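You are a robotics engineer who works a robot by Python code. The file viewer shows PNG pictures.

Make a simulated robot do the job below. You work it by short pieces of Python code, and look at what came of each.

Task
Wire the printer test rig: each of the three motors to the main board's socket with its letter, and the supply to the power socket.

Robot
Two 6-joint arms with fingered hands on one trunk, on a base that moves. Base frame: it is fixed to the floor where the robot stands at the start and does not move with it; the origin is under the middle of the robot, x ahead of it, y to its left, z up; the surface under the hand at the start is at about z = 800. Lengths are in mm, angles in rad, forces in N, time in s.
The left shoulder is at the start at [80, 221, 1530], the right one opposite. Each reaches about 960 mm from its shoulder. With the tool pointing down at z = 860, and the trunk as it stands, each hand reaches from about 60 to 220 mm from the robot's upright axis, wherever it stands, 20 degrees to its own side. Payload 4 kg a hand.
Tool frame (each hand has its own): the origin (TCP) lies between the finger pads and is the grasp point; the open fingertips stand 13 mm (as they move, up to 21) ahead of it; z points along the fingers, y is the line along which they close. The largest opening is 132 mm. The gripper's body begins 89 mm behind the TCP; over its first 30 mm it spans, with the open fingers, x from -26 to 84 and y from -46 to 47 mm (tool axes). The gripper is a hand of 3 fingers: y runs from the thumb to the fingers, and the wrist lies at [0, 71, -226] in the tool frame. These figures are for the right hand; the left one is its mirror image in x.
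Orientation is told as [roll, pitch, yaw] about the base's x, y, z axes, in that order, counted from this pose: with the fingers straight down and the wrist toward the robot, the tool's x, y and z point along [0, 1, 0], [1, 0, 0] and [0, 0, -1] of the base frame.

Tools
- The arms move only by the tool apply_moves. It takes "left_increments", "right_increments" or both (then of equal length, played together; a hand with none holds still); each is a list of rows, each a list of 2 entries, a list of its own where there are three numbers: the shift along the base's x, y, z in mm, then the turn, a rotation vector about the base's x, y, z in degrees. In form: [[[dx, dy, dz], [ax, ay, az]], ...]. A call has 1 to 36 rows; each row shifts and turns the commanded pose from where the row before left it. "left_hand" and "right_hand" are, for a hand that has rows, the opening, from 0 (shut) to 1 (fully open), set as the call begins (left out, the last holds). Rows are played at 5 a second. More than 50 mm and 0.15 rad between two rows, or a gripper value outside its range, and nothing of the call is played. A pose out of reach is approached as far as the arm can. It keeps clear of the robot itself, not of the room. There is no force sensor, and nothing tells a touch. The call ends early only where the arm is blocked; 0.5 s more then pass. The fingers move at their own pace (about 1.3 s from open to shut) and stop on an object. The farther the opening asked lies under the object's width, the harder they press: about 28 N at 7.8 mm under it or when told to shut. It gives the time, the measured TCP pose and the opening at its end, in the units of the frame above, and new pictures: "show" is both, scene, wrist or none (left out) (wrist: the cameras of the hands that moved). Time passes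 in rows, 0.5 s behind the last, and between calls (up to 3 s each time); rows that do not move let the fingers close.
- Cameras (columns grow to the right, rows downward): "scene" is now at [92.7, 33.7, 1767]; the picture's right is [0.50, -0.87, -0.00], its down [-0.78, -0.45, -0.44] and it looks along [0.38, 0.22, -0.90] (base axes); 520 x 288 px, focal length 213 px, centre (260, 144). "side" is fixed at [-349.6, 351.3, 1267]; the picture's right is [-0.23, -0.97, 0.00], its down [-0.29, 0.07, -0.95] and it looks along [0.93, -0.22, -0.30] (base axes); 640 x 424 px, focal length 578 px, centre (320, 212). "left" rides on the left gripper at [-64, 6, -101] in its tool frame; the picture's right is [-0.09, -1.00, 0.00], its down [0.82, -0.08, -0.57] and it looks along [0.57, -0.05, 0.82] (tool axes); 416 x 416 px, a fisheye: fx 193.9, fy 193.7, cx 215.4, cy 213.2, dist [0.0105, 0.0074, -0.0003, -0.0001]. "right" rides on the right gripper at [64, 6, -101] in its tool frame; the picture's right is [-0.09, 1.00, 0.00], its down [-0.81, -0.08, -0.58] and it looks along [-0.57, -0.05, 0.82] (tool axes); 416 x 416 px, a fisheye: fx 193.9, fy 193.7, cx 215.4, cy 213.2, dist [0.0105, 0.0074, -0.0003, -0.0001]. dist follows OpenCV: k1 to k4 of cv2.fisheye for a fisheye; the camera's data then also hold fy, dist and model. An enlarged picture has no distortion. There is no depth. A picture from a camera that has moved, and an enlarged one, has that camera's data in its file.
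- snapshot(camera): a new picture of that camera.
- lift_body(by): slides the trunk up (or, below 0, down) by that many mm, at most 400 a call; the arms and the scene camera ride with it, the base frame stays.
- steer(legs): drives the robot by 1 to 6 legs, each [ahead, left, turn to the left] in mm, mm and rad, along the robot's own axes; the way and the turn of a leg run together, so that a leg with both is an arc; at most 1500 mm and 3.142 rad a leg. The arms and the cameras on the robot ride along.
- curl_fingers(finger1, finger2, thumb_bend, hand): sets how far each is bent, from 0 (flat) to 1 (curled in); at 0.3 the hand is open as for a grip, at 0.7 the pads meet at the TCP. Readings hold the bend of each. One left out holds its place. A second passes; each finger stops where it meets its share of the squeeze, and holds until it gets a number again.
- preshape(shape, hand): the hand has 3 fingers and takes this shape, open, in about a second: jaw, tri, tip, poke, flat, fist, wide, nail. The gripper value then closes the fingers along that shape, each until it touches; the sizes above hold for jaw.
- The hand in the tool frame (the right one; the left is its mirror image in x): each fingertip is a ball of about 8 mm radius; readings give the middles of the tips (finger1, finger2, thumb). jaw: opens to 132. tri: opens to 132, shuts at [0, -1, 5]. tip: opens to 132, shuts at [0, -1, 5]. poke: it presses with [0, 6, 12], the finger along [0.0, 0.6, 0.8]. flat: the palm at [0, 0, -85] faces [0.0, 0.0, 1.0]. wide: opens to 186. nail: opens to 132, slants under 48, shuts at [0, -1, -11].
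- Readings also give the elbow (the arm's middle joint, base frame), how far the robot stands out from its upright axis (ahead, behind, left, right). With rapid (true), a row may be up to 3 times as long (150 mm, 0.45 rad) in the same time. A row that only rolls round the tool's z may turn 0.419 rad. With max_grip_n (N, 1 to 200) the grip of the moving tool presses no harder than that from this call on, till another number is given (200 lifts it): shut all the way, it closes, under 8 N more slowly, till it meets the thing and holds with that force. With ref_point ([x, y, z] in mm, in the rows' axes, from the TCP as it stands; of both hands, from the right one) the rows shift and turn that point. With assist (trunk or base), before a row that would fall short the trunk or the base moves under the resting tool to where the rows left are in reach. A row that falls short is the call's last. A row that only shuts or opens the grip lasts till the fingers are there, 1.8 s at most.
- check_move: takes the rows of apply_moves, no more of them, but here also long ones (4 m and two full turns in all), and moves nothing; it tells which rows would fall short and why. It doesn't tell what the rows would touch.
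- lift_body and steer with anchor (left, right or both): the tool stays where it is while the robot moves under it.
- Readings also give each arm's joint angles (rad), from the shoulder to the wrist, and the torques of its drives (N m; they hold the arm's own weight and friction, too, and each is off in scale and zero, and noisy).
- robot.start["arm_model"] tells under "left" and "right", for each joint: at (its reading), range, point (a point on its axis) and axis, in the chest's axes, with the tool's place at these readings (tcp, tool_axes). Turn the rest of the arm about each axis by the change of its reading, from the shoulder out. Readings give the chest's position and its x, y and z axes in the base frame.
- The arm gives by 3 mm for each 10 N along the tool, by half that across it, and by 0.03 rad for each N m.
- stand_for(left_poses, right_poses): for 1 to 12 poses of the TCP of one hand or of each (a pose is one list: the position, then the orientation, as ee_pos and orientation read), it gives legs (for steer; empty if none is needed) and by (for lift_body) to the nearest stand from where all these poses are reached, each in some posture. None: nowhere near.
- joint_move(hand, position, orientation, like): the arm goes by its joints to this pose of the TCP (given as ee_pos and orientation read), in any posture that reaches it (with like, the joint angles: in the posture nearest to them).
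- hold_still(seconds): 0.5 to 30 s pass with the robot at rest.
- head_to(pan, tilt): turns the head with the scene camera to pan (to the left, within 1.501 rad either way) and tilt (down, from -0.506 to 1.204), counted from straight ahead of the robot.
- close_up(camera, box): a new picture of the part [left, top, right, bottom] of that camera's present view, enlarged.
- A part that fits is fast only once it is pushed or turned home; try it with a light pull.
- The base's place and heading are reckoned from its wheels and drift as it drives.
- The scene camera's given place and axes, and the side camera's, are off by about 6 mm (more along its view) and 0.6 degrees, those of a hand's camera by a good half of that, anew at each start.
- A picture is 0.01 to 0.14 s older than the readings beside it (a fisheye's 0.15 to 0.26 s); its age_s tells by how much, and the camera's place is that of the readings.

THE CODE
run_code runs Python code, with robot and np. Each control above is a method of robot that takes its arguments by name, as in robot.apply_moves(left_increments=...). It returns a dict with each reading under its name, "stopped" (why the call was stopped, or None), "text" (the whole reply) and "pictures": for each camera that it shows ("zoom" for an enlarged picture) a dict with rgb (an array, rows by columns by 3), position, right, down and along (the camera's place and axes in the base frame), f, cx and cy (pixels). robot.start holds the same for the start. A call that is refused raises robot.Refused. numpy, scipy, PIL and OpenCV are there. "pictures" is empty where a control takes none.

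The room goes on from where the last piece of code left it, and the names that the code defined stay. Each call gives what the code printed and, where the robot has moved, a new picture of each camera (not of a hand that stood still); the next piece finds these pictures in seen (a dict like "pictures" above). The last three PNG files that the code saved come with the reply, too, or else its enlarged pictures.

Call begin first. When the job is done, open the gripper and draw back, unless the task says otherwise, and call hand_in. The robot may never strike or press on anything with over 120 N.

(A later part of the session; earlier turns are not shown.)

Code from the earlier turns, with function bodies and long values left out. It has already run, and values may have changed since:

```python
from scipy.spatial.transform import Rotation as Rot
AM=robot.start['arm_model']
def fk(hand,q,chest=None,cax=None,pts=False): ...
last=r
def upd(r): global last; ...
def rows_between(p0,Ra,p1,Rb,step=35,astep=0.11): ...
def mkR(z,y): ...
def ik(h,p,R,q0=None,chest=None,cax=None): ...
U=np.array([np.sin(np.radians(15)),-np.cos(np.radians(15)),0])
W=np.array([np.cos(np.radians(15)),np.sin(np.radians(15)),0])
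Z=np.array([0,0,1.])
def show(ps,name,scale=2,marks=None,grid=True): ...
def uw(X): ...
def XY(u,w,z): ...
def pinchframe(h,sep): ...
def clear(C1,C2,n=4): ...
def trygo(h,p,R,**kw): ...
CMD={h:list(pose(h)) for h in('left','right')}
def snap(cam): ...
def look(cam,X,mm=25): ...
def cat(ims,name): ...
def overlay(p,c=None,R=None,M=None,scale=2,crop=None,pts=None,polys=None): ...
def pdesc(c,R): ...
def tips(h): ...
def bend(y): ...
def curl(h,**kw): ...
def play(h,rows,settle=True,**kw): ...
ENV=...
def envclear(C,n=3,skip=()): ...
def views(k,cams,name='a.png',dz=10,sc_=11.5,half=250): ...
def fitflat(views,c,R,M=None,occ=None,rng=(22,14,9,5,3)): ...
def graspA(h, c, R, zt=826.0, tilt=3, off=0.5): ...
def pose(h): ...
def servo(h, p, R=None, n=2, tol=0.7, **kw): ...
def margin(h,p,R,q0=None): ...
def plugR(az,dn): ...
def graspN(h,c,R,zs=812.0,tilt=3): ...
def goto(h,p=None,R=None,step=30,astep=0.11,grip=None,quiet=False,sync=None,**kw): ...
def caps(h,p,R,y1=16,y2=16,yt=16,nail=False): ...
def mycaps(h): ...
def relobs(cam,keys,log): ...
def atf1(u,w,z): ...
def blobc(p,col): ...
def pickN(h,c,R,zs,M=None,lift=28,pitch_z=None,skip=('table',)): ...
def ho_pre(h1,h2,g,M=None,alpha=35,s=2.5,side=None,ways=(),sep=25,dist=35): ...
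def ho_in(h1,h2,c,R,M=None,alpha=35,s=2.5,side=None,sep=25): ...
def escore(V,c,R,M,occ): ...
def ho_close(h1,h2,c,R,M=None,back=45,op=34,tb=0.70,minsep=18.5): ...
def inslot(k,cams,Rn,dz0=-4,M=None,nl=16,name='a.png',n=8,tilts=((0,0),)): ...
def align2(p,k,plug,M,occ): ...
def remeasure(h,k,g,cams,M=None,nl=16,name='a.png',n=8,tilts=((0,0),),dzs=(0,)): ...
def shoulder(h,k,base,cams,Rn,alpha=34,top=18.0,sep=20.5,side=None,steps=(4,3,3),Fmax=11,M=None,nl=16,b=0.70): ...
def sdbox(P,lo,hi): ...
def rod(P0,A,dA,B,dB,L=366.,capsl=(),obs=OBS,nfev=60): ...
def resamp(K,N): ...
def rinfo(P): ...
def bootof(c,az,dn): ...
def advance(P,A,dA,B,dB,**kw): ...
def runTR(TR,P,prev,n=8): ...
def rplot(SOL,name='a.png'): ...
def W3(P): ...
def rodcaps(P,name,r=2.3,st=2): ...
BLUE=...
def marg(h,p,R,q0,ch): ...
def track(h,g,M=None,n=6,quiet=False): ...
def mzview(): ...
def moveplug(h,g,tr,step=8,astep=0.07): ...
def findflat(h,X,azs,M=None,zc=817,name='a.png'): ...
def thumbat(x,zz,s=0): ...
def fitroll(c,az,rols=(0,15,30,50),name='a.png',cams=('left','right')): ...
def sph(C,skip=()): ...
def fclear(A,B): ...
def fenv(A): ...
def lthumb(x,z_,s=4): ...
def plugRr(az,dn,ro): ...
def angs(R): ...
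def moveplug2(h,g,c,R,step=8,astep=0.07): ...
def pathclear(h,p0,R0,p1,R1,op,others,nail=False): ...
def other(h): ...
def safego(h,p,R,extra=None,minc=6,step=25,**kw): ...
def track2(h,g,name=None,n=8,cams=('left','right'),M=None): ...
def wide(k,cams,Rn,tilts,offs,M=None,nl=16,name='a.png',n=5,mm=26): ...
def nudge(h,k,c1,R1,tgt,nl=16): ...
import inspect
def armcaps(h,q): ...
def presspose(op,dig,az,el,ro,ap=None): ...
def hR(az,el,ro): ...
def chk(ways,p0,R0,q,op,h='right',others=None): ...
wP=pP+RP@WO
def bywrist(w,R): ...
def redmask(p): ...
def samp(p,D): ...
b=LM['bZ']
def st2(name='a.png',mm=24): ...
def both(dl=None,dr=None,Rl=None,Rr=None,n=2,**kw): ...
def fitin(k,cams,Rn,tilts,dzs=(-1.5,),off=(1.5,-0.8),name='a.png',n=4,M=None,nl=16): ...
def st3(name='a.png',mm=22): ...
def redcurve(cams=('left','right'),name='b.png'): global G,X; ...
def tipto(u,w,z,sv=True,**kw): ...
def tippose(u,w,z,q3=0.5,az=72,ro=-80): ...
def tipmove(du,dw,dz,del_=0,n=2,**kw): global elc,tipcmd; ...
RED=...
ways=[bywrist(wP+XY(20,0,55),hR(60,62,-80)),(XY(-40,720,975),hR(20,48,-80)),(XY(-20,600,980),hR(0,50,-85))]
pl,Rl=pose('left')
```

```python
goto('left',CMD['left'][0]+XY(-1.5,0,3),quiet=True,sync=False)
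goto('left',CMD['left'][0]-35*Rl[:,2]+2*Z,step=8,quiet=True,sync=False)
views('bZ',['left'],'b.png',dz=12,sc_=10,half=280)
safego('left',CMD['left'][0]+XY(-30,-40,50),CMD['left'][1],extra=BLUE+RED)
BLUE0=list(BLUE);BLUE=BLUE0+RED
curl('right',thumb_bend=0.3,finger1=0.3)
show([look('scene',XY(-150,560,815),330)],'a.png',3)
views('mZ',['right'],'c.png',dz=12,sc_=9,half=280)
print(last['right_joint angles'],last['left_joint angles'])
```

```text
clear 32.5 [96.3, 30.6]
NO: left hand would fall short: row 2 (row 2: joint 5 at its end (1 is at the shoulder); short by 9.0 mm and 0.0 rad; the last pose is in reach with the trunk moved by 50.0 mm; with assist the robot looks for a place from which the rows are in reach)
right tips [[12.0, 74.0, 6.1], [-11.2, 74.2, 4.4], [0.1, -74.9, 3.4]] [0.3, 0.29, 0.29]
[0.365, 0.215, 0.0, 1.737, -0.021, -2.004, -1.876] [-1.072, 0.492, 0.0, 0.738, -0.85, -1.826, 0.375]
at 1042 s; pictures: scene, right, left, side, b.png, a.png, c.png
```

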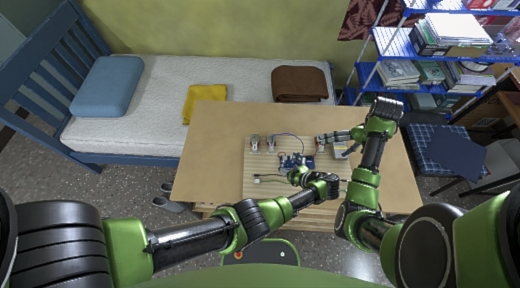

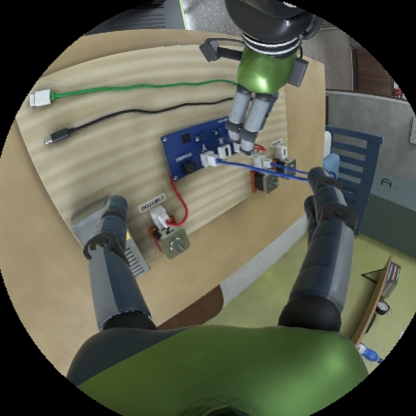

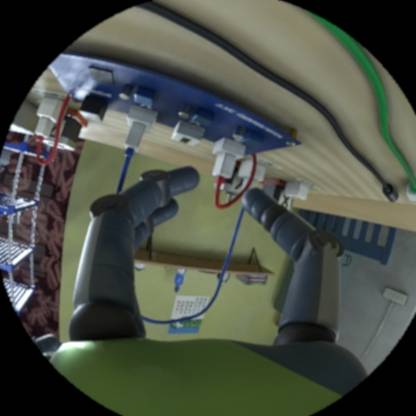

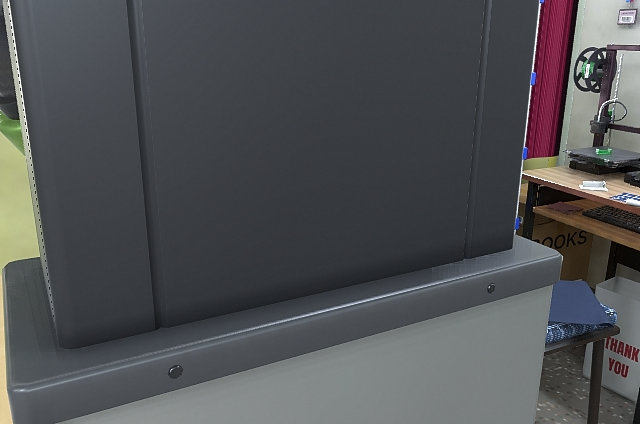

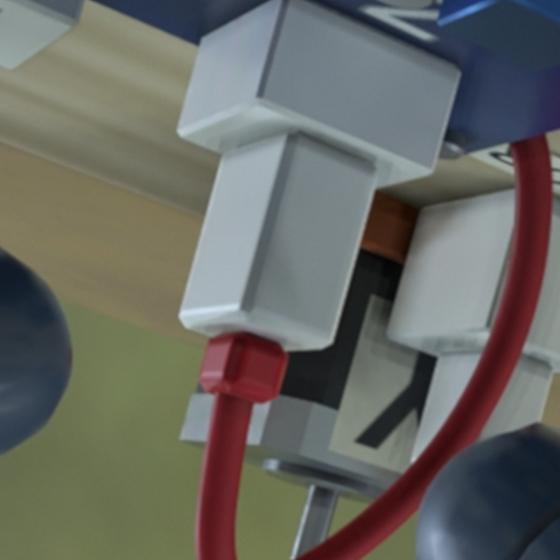

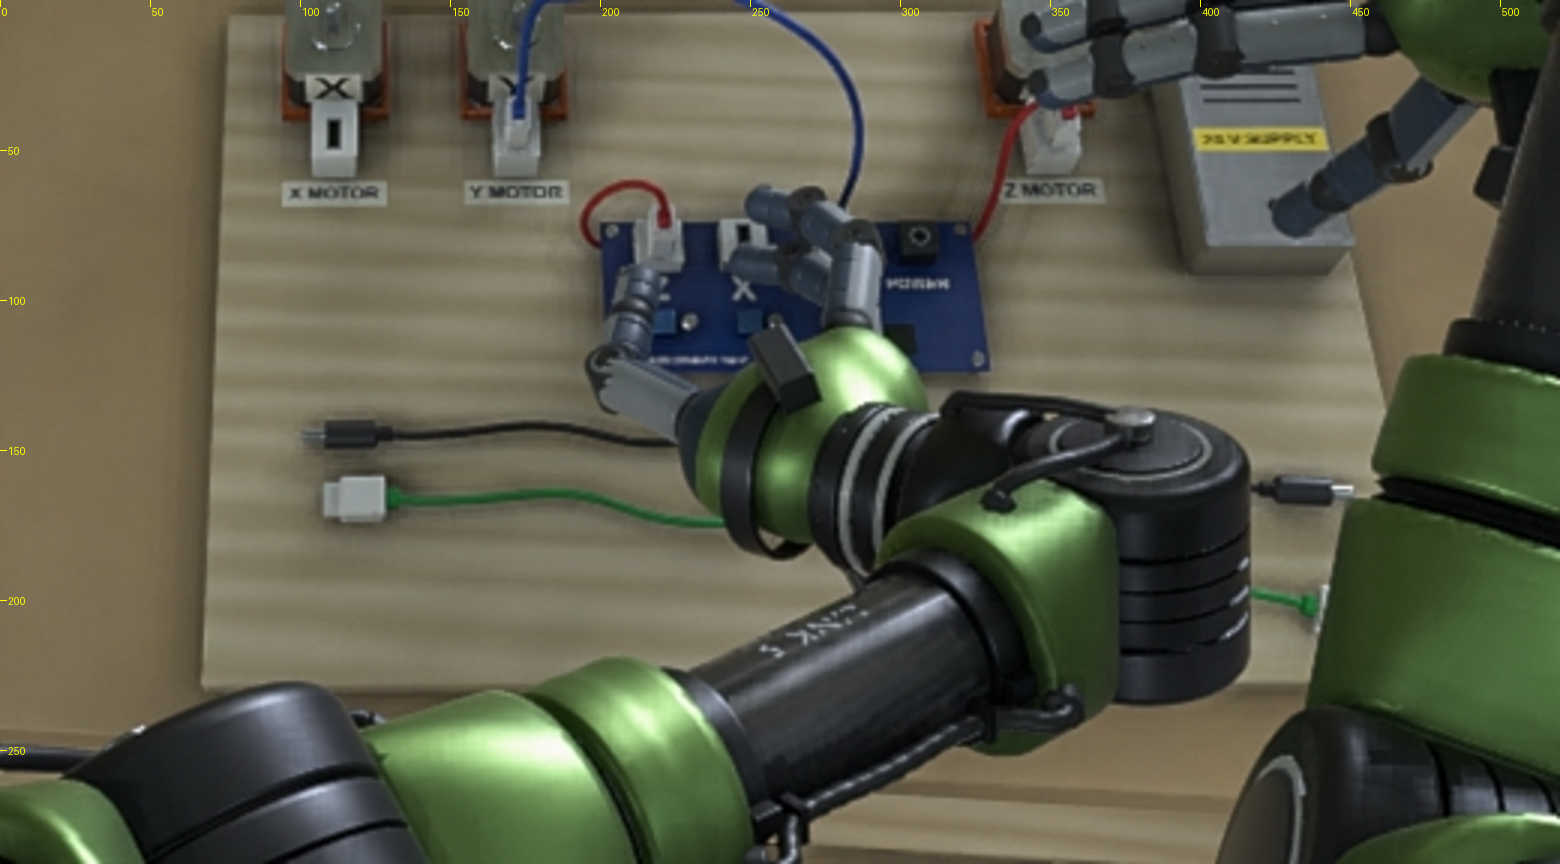

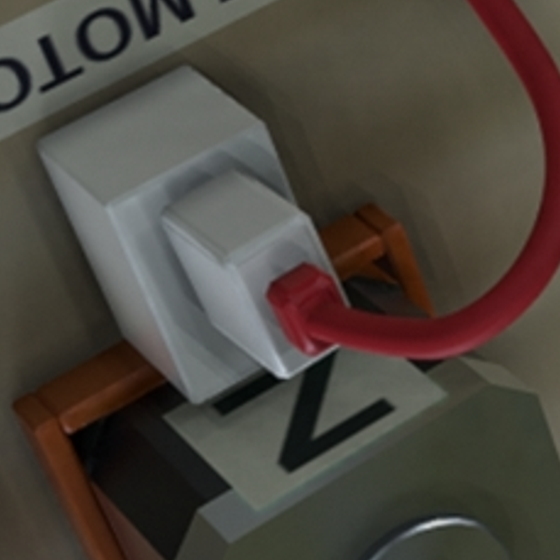

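```python
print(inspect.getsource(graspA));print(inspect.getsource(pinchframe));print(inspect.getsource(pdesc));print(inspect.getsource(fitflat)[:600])
print({k:(np.round(v[0]).tolist(),np.round(v[1]).tolist()) for k,v in ENV.items()})
print(np.round(AM['left']['range'],2).tolist())
pg,Rg=graspN('left',XY(-336,490,817),plugR(180,0))
ch=np.array(last['chest position'])
for dz in (0,30,65):
    for up in (0,100):
        m,q=marg('left',pg+[0,0,up],Rg,last['left_joint angles'],ch+[0,0,dz]);print(dz,up,m,q.round(2))
```

```text
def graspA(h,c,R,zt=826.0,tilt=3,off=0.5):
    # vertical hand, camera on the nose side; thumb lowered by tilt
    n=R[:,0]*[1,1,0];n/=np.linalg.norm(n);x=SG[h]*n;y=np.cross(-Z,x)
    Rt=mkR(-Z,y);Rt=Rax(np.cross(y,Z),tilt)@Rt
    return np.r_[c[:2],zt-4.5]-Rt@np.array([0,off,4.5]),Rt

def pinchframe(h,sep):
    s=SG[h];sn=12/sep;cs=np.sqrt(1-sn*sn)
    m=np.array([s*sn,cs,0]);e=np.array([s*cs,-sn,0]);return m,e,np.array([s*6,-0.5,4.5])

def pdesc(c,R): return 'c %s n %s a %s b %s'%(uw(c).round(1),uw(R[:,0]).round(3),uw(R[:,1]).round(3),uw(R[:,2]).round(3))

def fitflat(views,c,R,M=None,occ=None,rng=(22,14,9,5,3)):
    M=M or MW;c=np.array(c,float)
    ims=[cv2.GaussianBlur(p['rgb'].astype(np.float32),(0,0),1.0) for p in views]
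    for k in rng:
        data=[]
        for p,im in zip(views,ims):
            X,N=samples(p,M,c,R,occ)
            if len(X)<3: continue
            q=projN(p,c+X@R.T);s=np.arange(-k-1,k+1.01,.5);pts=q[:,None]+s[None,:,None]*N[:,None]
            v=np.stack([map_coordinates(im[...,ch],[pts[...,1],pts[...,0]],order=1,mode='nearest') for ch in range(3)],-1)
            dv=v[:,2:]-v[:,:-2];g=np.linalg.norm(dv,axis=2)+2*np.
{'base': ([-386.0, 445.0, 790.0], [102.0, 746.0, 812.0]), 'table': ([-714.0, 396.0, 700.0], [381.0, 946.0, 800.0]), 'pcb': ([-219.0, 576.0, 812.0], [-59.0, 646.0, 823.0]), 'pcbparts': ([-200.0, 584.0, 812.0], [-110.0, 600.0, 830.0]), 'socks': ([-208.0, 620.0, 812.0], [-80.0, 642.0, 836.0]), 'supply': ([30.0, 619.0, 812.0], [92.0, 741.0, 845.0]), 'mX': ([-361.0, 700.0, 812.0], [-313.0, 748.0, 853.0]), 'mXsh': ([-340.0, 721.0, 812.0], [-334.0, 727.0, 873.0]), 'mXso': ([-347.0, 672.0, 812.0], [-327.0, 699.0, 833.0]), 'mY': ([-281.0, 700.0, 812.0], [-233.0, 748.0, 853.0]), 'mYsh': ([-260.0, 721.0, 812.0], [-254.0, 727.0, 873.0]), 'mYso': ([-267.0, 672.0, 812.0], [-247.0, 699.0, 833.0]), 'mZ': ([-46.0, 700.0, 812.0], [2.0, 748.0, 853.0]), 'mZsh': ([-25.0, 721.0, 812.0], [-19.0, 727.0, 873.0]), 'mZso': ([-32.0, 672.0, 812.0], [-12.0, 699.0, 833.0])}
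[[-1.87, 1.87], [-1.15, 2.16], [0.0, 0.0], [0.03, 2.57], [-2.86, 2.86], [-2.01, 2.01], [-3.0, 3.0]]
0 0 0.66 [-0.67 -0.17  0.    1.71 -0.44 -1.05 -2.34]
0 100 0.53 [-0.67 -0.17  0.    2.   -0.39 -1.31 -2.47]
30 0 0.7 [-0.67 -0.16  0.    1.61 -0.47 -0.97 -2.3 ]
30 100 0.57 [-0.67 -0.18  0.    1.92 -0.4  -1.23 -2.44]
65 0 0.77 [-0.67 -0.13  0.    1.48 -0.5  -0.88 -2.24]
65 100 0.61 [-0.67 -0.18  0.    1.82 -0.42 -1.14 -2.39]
at 1042 s; pictures: none, as the robot has not moved
```

```python
def opn(h):
    t=last[h+'_fingertips'];return (t[0][1],t[1][1],-t[2][1]),(t[2][2]<-6 and last[h+'_shape']=='nail')
def jpath(h,p,R,q1=None,lift=0):
    q0=np.array(last[h+'_joint angles']);q1,e=ik(h,p,R,q0 if q1 is None else q1)
    if e>1: print('no ik',e);return None
    n=int(max(2,np.abs(q1-q0).sum()/0.11));P=[];pa,Ra=fk(h,q0);p0,R0=CMD[h]
    for i in range(1,n+1):
        t=i/n;pp,RR=fk(h,q0+t*(q1-q0));P.append((pp+(1-t)*(p0-pa)+lift*np.sin(np.pi*t)*Z,Rot.from_rotvec((1-t)*Rot.from_matrix(R0@Ra.T).as_rotvec()).as_matrix()@RR,q0+t*(q1-q0)))
    return P
def jgo(h,p,R,q1=None,minc=10,lift=0,go=True,extra=None):
    P=jpath(h,p,R,q1,lift)
    if P is None: return False
    op,nl_=opn(h);O=sph(mycaps(other(h)));B=sph(extra or BLUE);OA=sph(armcaps(other(h),last[other(h)+'_joint angles']));m=np.full(4,999.)
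    for pp,RR,q in P:
        A=sph(caps(h,pp,RR,*op,nail=nl_));AA=sph(armcaps(h,q));m=np.minimum(m,[fenv(A),fclear(A,O),min(fclear(A,B),fclear(AA,B)),min(fclear(A,OA),fclear(AA,OA),fclear(AA,O))+10])
    print('jgo',len(P),'env/hand/cables/arm',m.round(0),'q',P[-1][2].round(2))
    if m.min()<minc or not go: return False
    rows=[];p0,R0=CMD[h]
    for pp,RR,q in P: rows+=rows_between(p0,R0,pp,RR,40,0.13);p0,R0=pp,RR
    stp=play(h,rows)
    if not stp: goto(h,p,R,quiet=True)
    print(h,'at',uw(pose(h)[0]).round(1),np.round(last[h+'_joint angles'],2));return not stp
CMD['left']=list(pose('left'))
qg=marg('left',pg+[0,0,100],Rg,last['left_joint angles'],ch)[1]
jgo('left',pg+XY(0,20,90),Rg,qg,go=False,lift=15)
```

```text
jgo 56 env/hand/cables/arm [-8. 80. 19. 51.] q [-0.63 -0.14  0.    1.94 -0.38 -1.28 -2.5 ]
at 1042 s; pictures: none, as the robot has not moved
```

```python
Rm=mkR(-Z+0.25*W,U*0.9+W*0.3)
if jgo('left',XY(-270,530,925),Rm,lift=10):
    jgo('left',pg+XY(0,20,100),Rg,qg,lift=15)
upd(robot.preshape(shape='jaw',hand='left'))
show([snap('left')],'a.png',2)
```

```text
no ik 60.16613645548891
at 1044 s; pictures: scene, left, side, a.png
```

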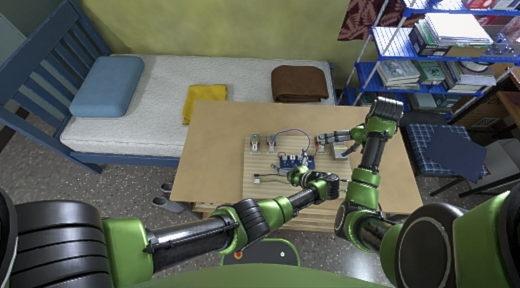

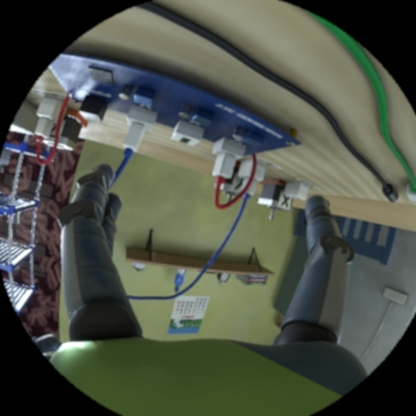

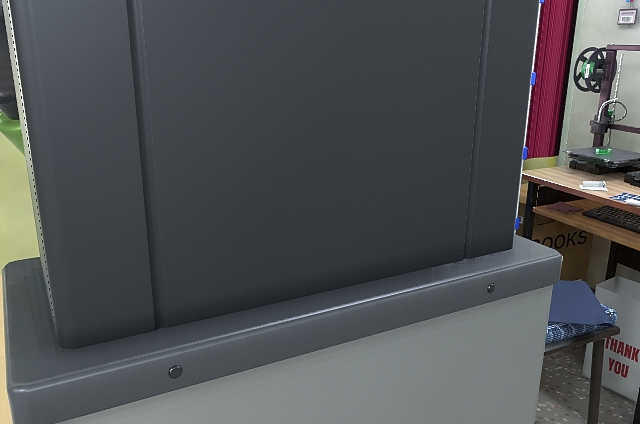

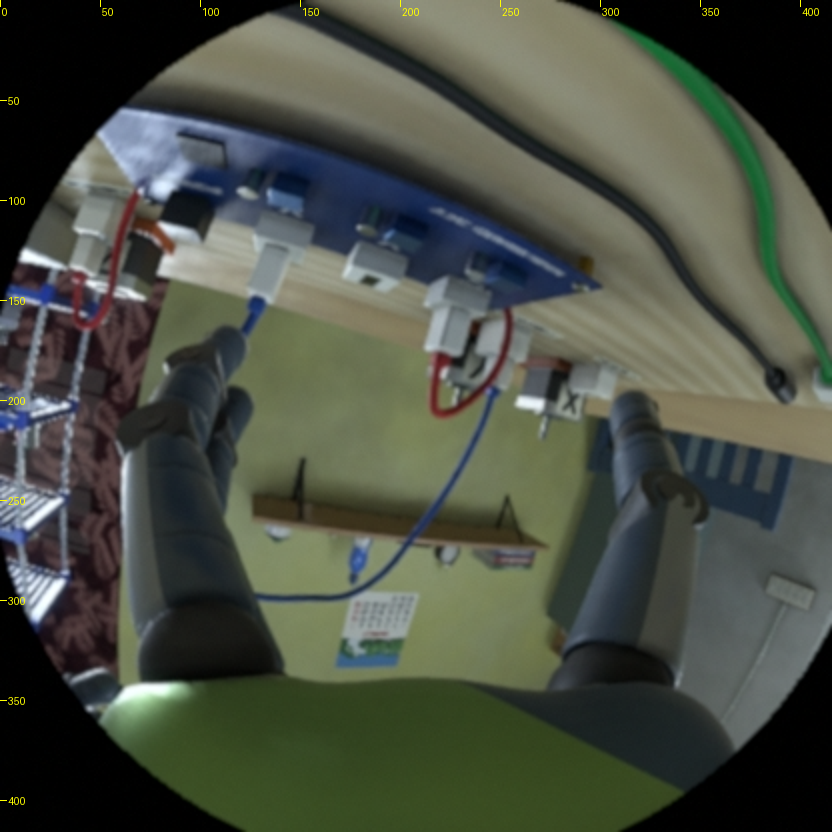

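```python
print(clear(mycaps('left'),BLUE,3))
curl('left',finger1=bend(20),finger2=bend(20),thumb_bend=bend(22))
p=snap('left');pts=[x for c_ in BLUE0[:20] for x in c_[1:2]]
cat([overlay(p,scale=2,pts=pts)],'a.png')
views('bY',['left','right'],'b.png',dz=12,sc_=9,half=280)
```

```text
[(-8.2, 'f22', 'blue18'), (-7.9, 'f22', 'blue17'), (0.4, 'f12', 'blue19')]
left tips [[-11.9, 25.8, 7.9], [11.7, 23.1, 5.5], [-0.1, -23.8, 3.7]] [0.58, 0.61, 0.61]
at 1045 s; pictures: scene, left, side, a.png, b.png
```

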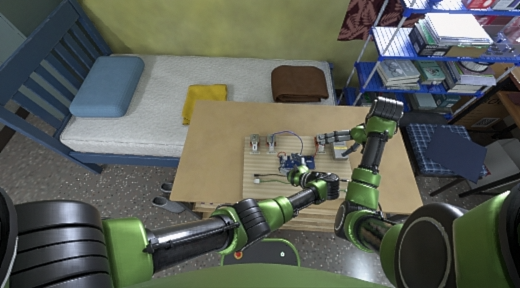

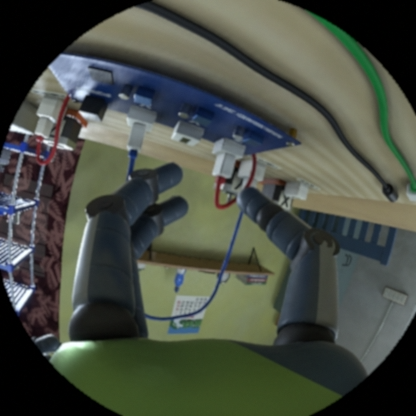

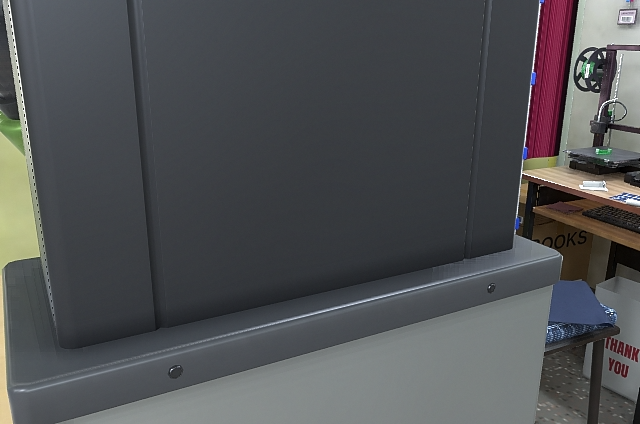

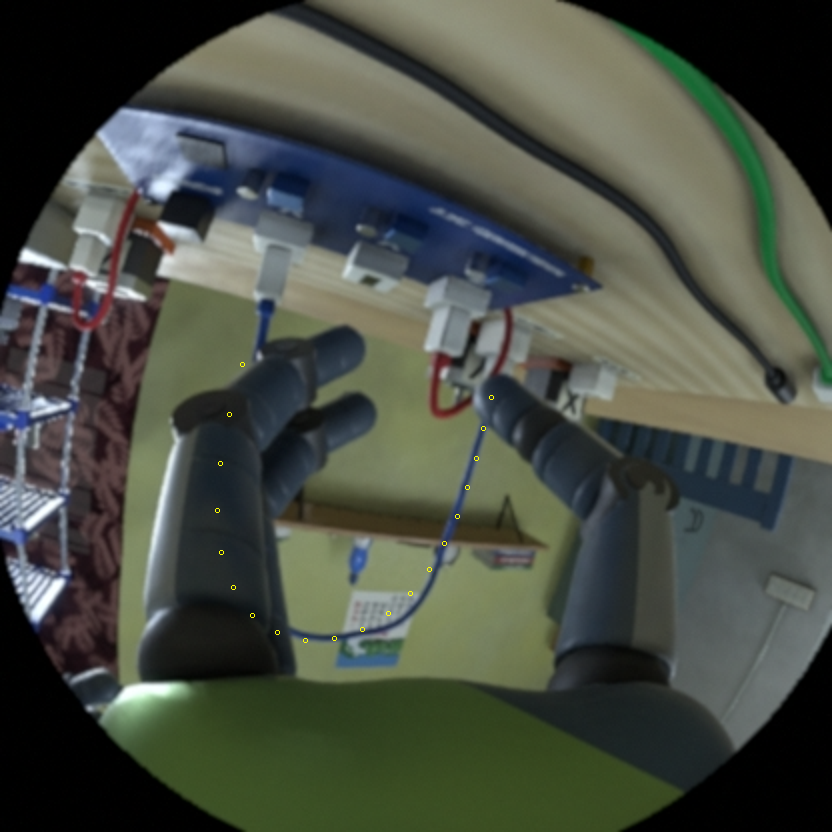

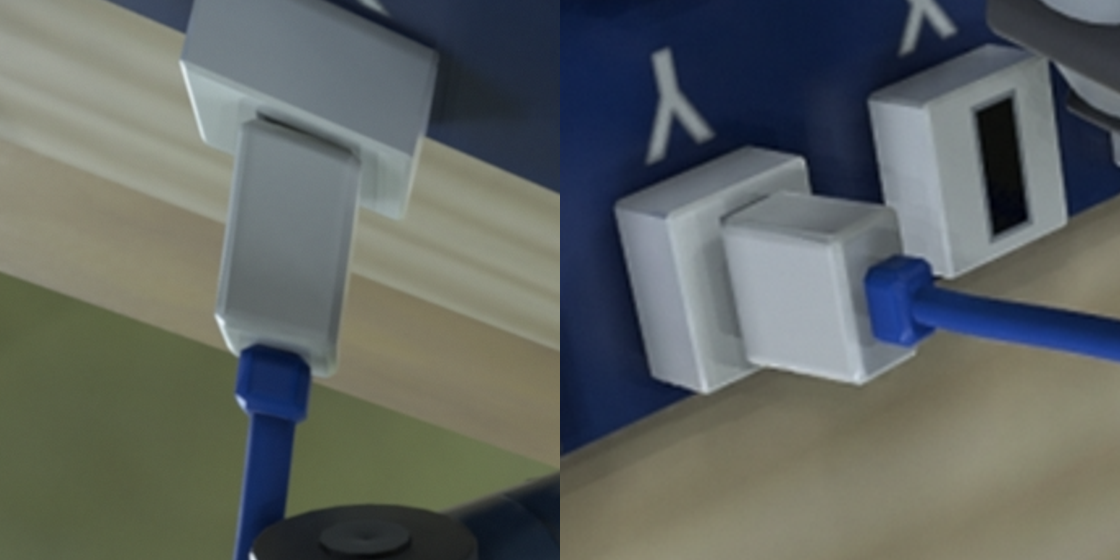

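```python
upd(robot.hold_still(seconds=1));print(last['left_fingertips'],[uw(t).round() for t in tips('left')])
cat([overlay(look('right',XY(-150,625,890),75),scale=1.6),overlay(look('scene',XY(-170,640,890),110),scale=1.6)],'a.png')
views('bY',['left','right'],'b.png',dz=12,sc_=9,half=280)
```

```text
[[-12.1, 21.5, 5.4], [12.0, 21.1, 4.3], [-0.1, -23.8, 3.7]] [array([-161.,  609.,  862.]), array([-170.,  619.,  883.]), array([-207.,  598.,  865.])]
at 1046 s; pictures: scene, side, a.png, b.png
```

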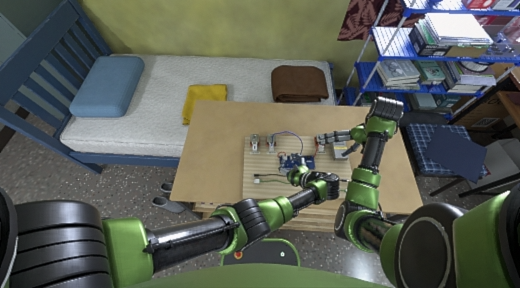

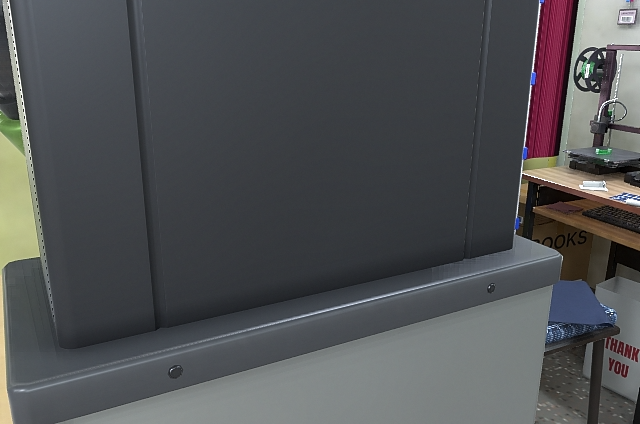

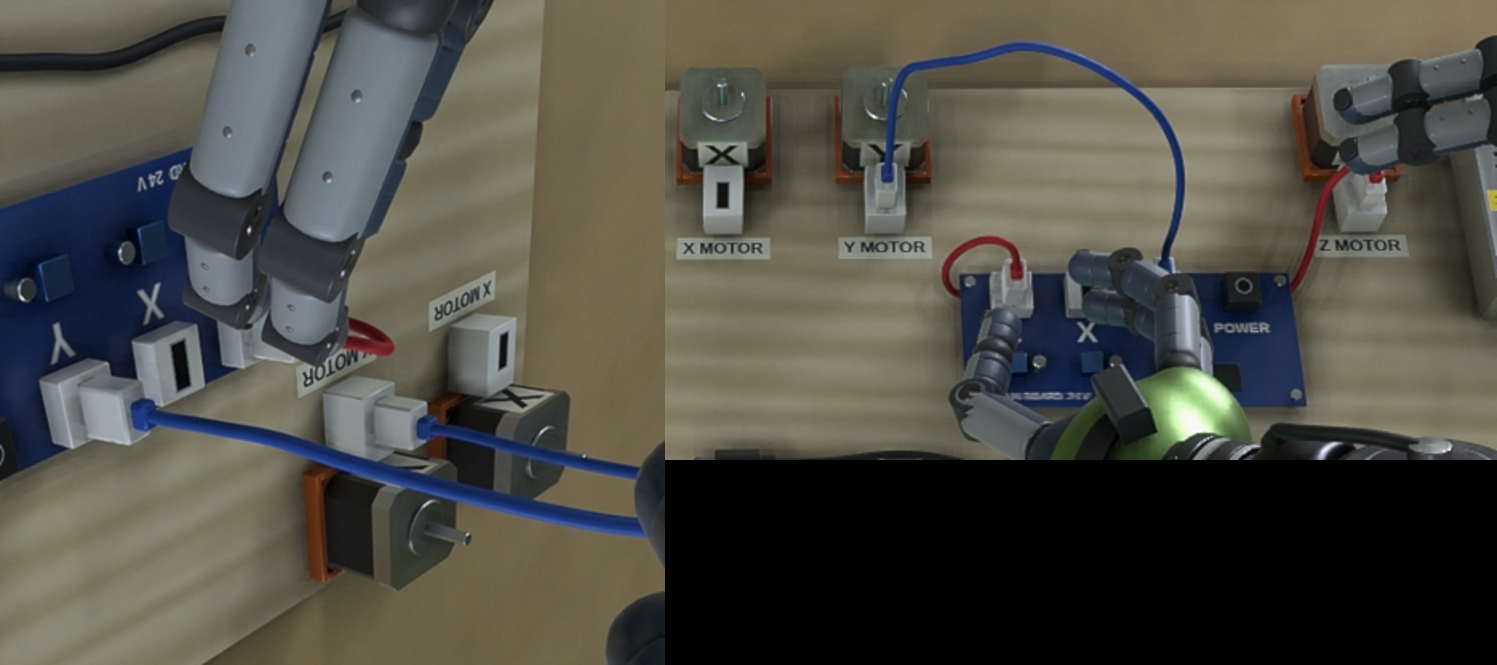

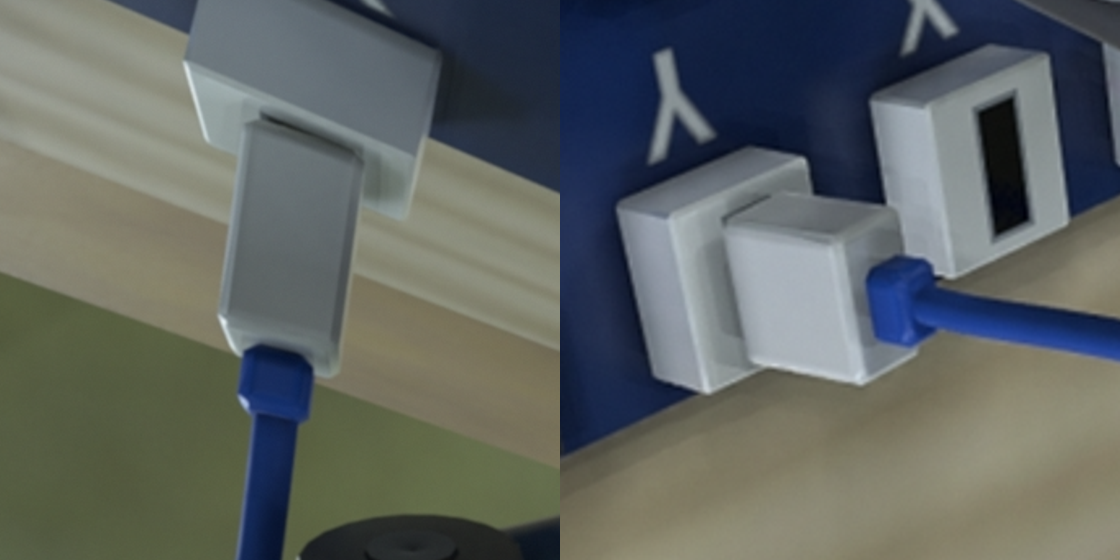

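```python
def jgo(h,p,R,q1=None,minc=10,lift=0,go=True,extra=None,side=None):
    P=jpath(h,p,R,q1,lift)
    if P is None: return False
    op,nl_=opn(h);O=sph(mycaps(other(h)));B=sph(extra or BLUE);OA=sph(armcaps(other(h),last[other(h)+'_joint angles']));m=np.full(4,999.);mg=9
    q=np.array(last[h+'_joint angles'])
    for i,(pp,RR,q_) in enumerate(P):
        mm,q=margin(h,pp,RR,q);mg=min(mg,mm)
        A=sph(caps(h,pp,RR,*op,nail=nl_));AA=sph(armcaps(h,q));m=np.minimum(m,[fenv(A),fclear(A,O),min(fclear(A,B),fclear(AA,B)),min(fclear(A,OA),fclear(AA,OA),fclear(AA,O))+10])
    print('jgo',len(P),'env/hand/cables/arm',m.round(0),'margin',mg,'q',q.round(2))
    if m.min()<minc or mg<0.04 or not go: return False
    rows=[];p0,R0=CMD[h]
    for pp,RR,q in P: rows+=rows_between(p0,R0,pp,RR,40,0.13);p0,R0=pp,RR
    stp=play(h,rows)
    if not stp: goto(h,p,R,quiet=True)
    print(h,'at',uw(pose(h)[0]).round(1),np.round(last[h+'_joint angles'],2));return not stp
for lf in (30,50,70): jgo('left',pg+XY(0,20,100),Rg,qg,go=False,lift=lf)
```

```text
jgo 56 env/hand/cables/arm [-2. 78. 18. 54.] margin 0.2 q [-0.63 -0.13  0.    1.96 -0.37 -1.3  -2.51]
jgo 56 env/hand/cables/arm [11. 76. 19. 54.] margin 0.19 q [-0.63 -0.13  0.    1.96 -0.37 -1.3  -2.51]
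jgo 56 env/hand/cables/arm [19. 75. 20. 54.] margin 0.19 q [-0.63 -0.13  0.    1.96 -0.37 -1.3  -2.51]
at 1046 s; pictures: none, as the robot has not moved
```

```python
if jgo('left',pg+XY(0,20,100),Rg,qg,lift=70):
    upd(robot.preshape(shape='jaw',hand='left'))
    cG,RG=findflat('left',XY(-336,520,817),(175,185),name='b.png')
    show([snap('left')],'a.png',2)
```

```text
jgo 56 env/hand/cables/arm [19. 75. 20. 54.] margin 0.19 q [-0.63 -0.13  0.    1.96 -0.37 -1.3  -2.51]
left at [-337.1  510.   911.4] [-0.65 -0.13  0.    1.97 -0.39 -1.31 -2.49]
c [-323.1  523.9  817. ] n [-1.    -0.014  0.   ] a [ 0.014 -1.     0.   ] b [0. 0. 1.] (97, 0.42, 0.97)
at 1061 s; pictures: scene, left, side, b.png, a.png
```

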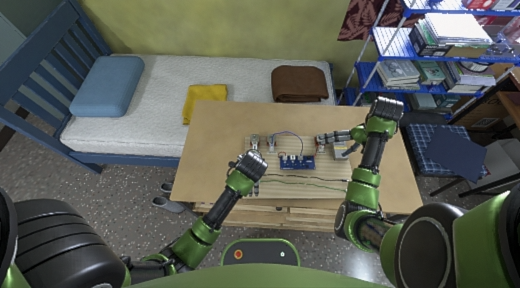

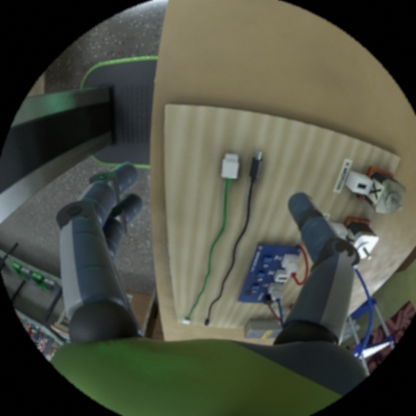

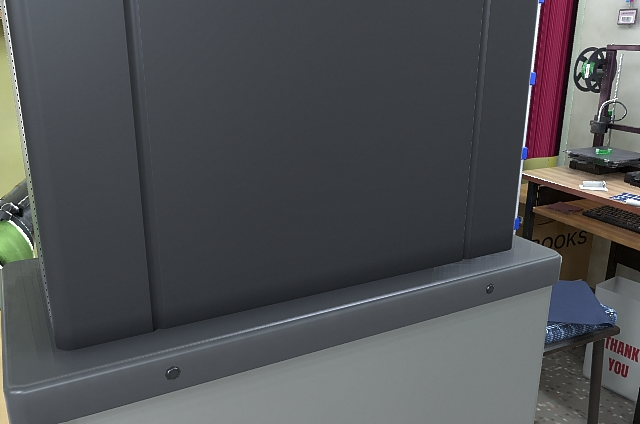

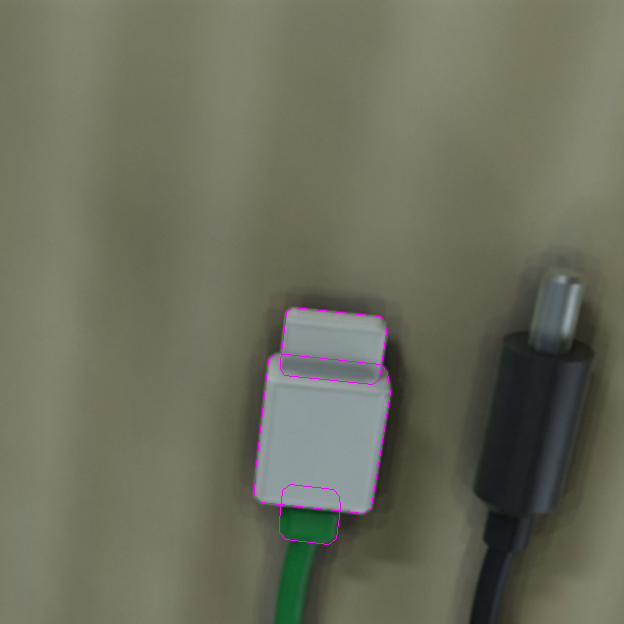

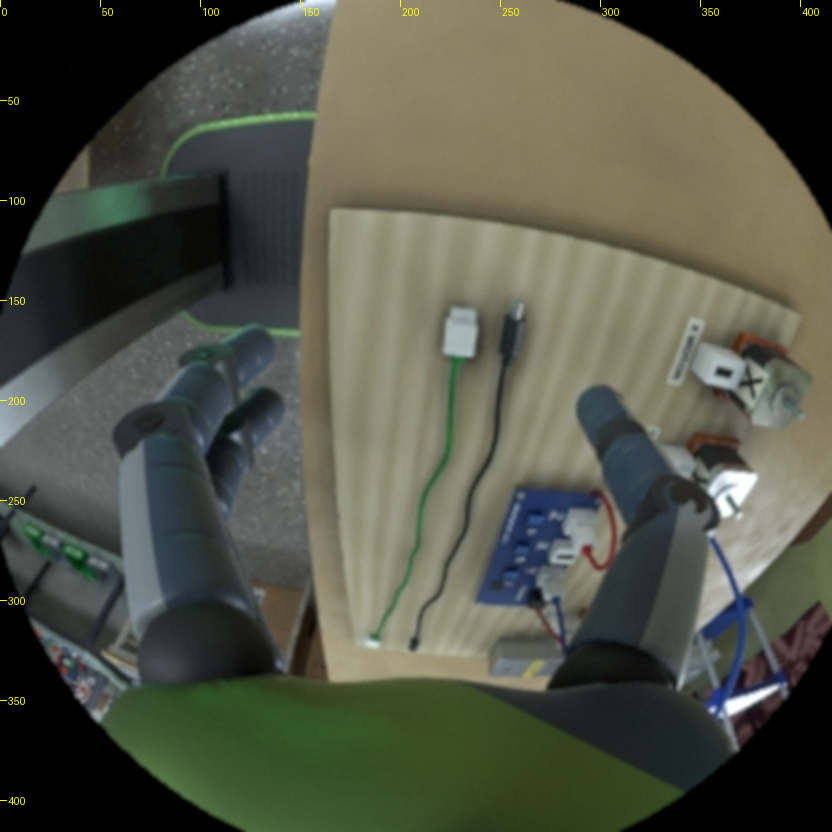

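```python
curl('left',finger1=bend(40),finger2=bend(40),thumb_bend=bend(39))
tt=np.array(last['left_fingertips'][2])
Rs=graspA('left',cG,RG,tilt=8)[1]
def thumbto(u,w,z): return XY(u,w,z)-Rs@tt
for tg in [(-302,538,850),(-302,538,821),(-302,498,821)]:
    p=thumbto(*tg);print(margin('left',p,Rs)[0],envclear(caps('left',p,Rs,40,40,-tt[1]),3))
trygo('left',thumbto(-302,538,850),Rs)
servo('left',thumbto(-302,538,832),Rs,step=8)
z=look('left',XY(-310,538,817),35);cat([overlay(z,cG,RG,scale=1.6,pts=[tips('left')[2],XY(-302,538,812),XY(-302,538,820.5)])],'a.png')
```

```text
left tips [[-11.9, 40.7, 5.3], [12.3, 41.4, 6.2], [0.7, -40.4, 3.6]] [0.5, 0.49, 0.51]
0.61 [(29.6, 't2', 'base'), (39.8, 'f12', 'base'), (39.8, 'f22', 'base')]
0.64 [(0.6, 't2', 'base'), (10.8, 'f12', 'base'), (10.8, 'f22', 'base')]
0.72 [(0.6, 't2', 'base'), (12.6, 't2', 'table'), (15.7, 't1', 'base')]
left at uw [-303.4  499.4  859.3] err [-1.3  0.9  0.1] [ 0.2 -0.1 -0.1] q [-0.71 -0.07  0.    1.77 -0.38 -1.28 -2.39]
left servo at [-302.   498.3  841.2] err [ 0.2 -0.2  0. ] q [-0.71 -0.07  0.    1.71 -0.39 -1.23 -2.37]
at 1067 s; pictures: scene, left, side, a.png
```

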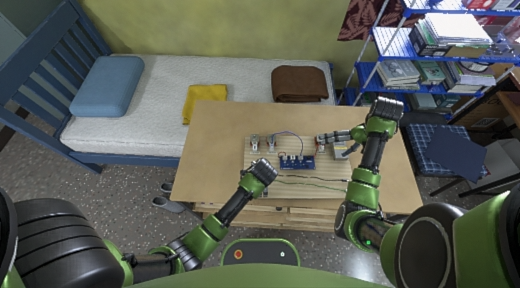

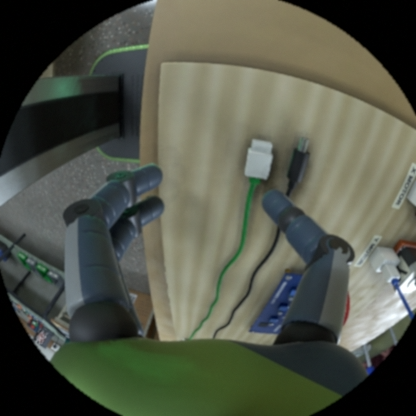

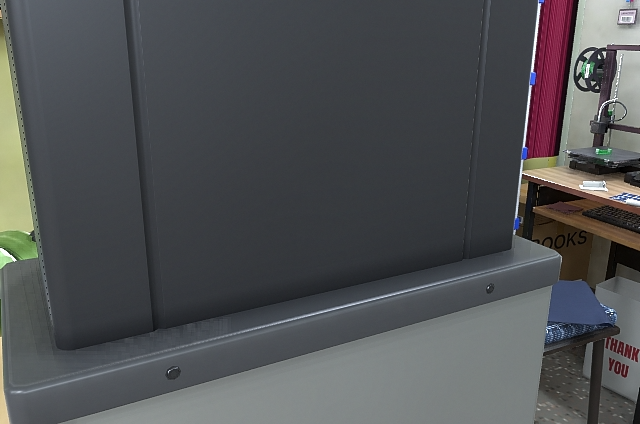

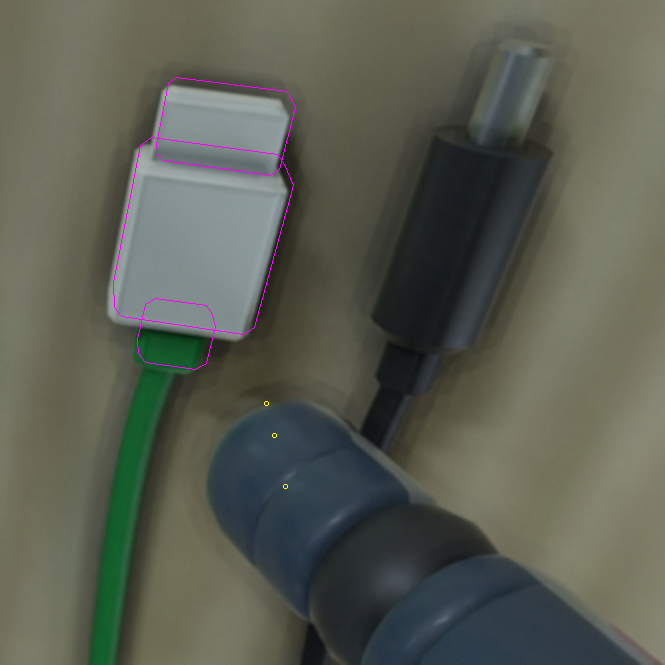

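```python
servo('left',thumbto(-303,537,821.7),Rs,step=4)
goto('left',CMD['left'][0]-37*W,step=5,quiet=True,sync=False)
goto('left',CMD['left'][0]+4*W+45*Z,step=10,quiet=True,sync=False)
cG,RG=findflat('left',XY(-323,492,817),(175,185,195),name='b.png')
show([snap('left')],'a.png',2)
```

```text
left servo at [-304.3  498.7  829.4] err [-1.1  1.2 -1.5] q [-0.7  -0.07  0.    1.68 -0.39 -1.19 -2.36]
c [-322.5  480.9  817. ] n [-0.985 -0.174  0.   ] a [ 0.174 -0.985  0.   ] b [0. 0. 1.] (123, 0.47, 0.99)
at 1077 s; pictures: scene, left, side, b.png, a.png
```

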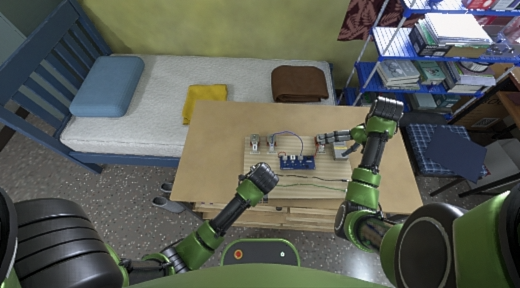

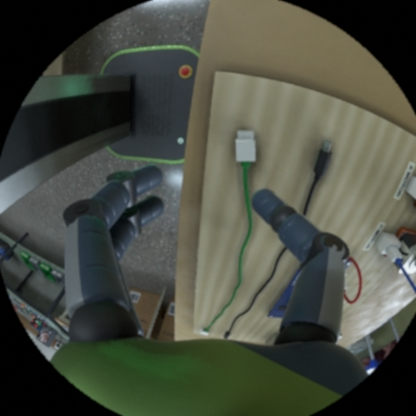

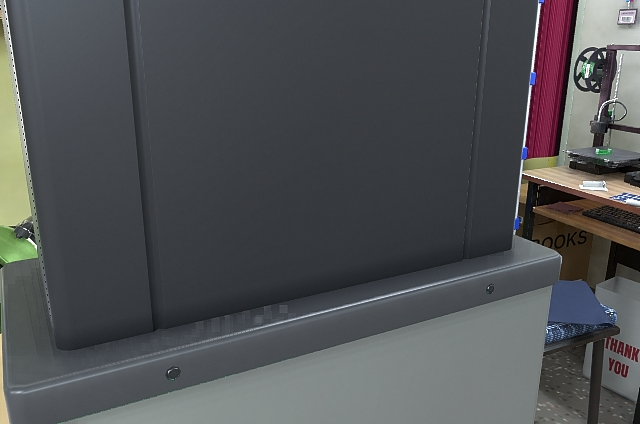

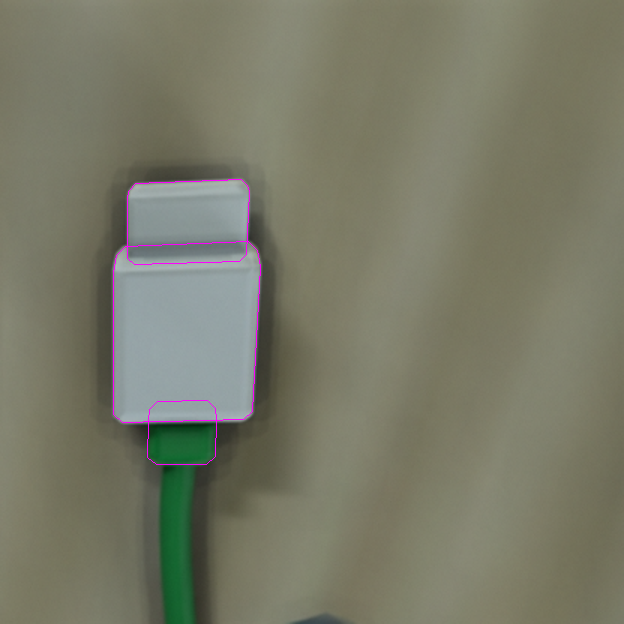

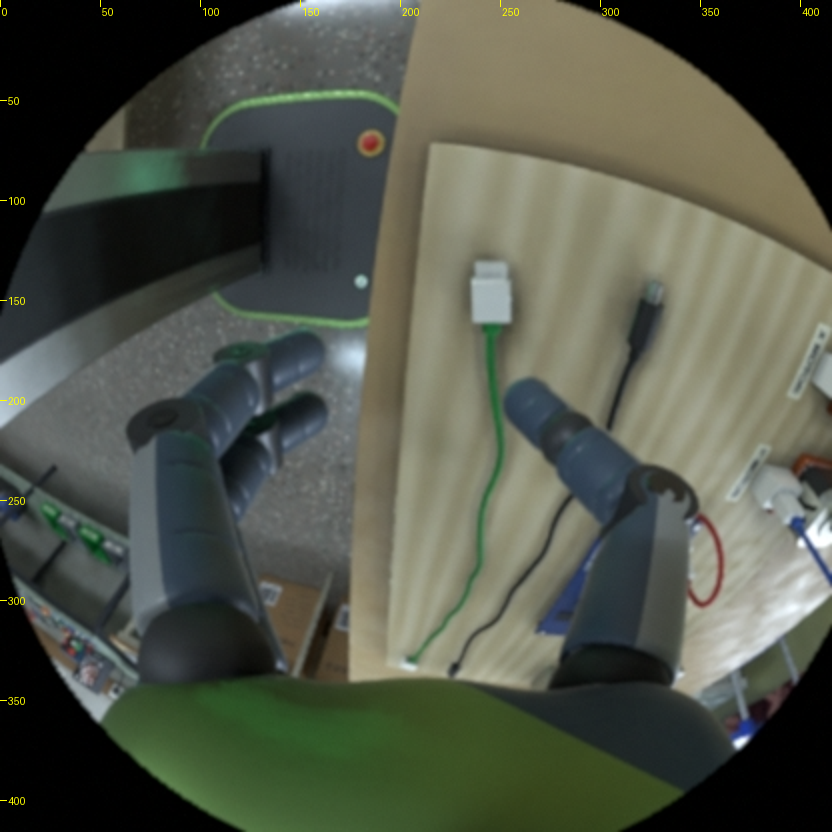

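```python
upd(robot.preshape(shape='nail',hand='left'))
play('left',[[[0,0,0],[0,0,0]]]*4,left_hand=27/132)
print(last['left_fingertips'],last['left_opening'])
gG=pickN('left',cG,RG,812.0);gN=gG
```

```text
[[-12.1, 21.6, -11.6], [12.0, 21.9, -10.9], [1.0, -21.4, -12.8]] 26.3
env [(1.1, 't2', 'base'), (2.4, 'f12', 'base'), (2.4, 'f22', 'base')]
left servo at [-322.9  480.2  815.4] err [-0.6  0.3 -0. ] q [-0.76 -0.16  0.    1.71 -0.55 -1.19 -2.09]
c [-322.6  483.2  817. ] n [-0.985 -0.173  0.   ] a [ 0.173 -0.985  0.   ] b [0. 0. 1.] (146, 0.47, 0.98)
  z 812.3 lag 0.9 F 1.5
  z 811.8 lag 1.6 F 2.9
tips [array([14.8, 21.2,  7.4]), array([-9.3, 21.5,  6.8]), array([  1.8, -21.8,   6.6])]
held c [-323.1  482.6  845. ] n [-0.978 -0.208  0.023] a [ 0.207 -0.978 -0.022] b [ 0.027 -0.017  0.999] (117, 0.05, 0.96, 0.83) [ 0.6 -0.9 -6.6] [[-12.4, 13.8, -10.7], [12.1, 13.1, -11.3], [0.0, -16.2, -11.1]]
at 1092 s; pictures: scene, left, side, a.png
```

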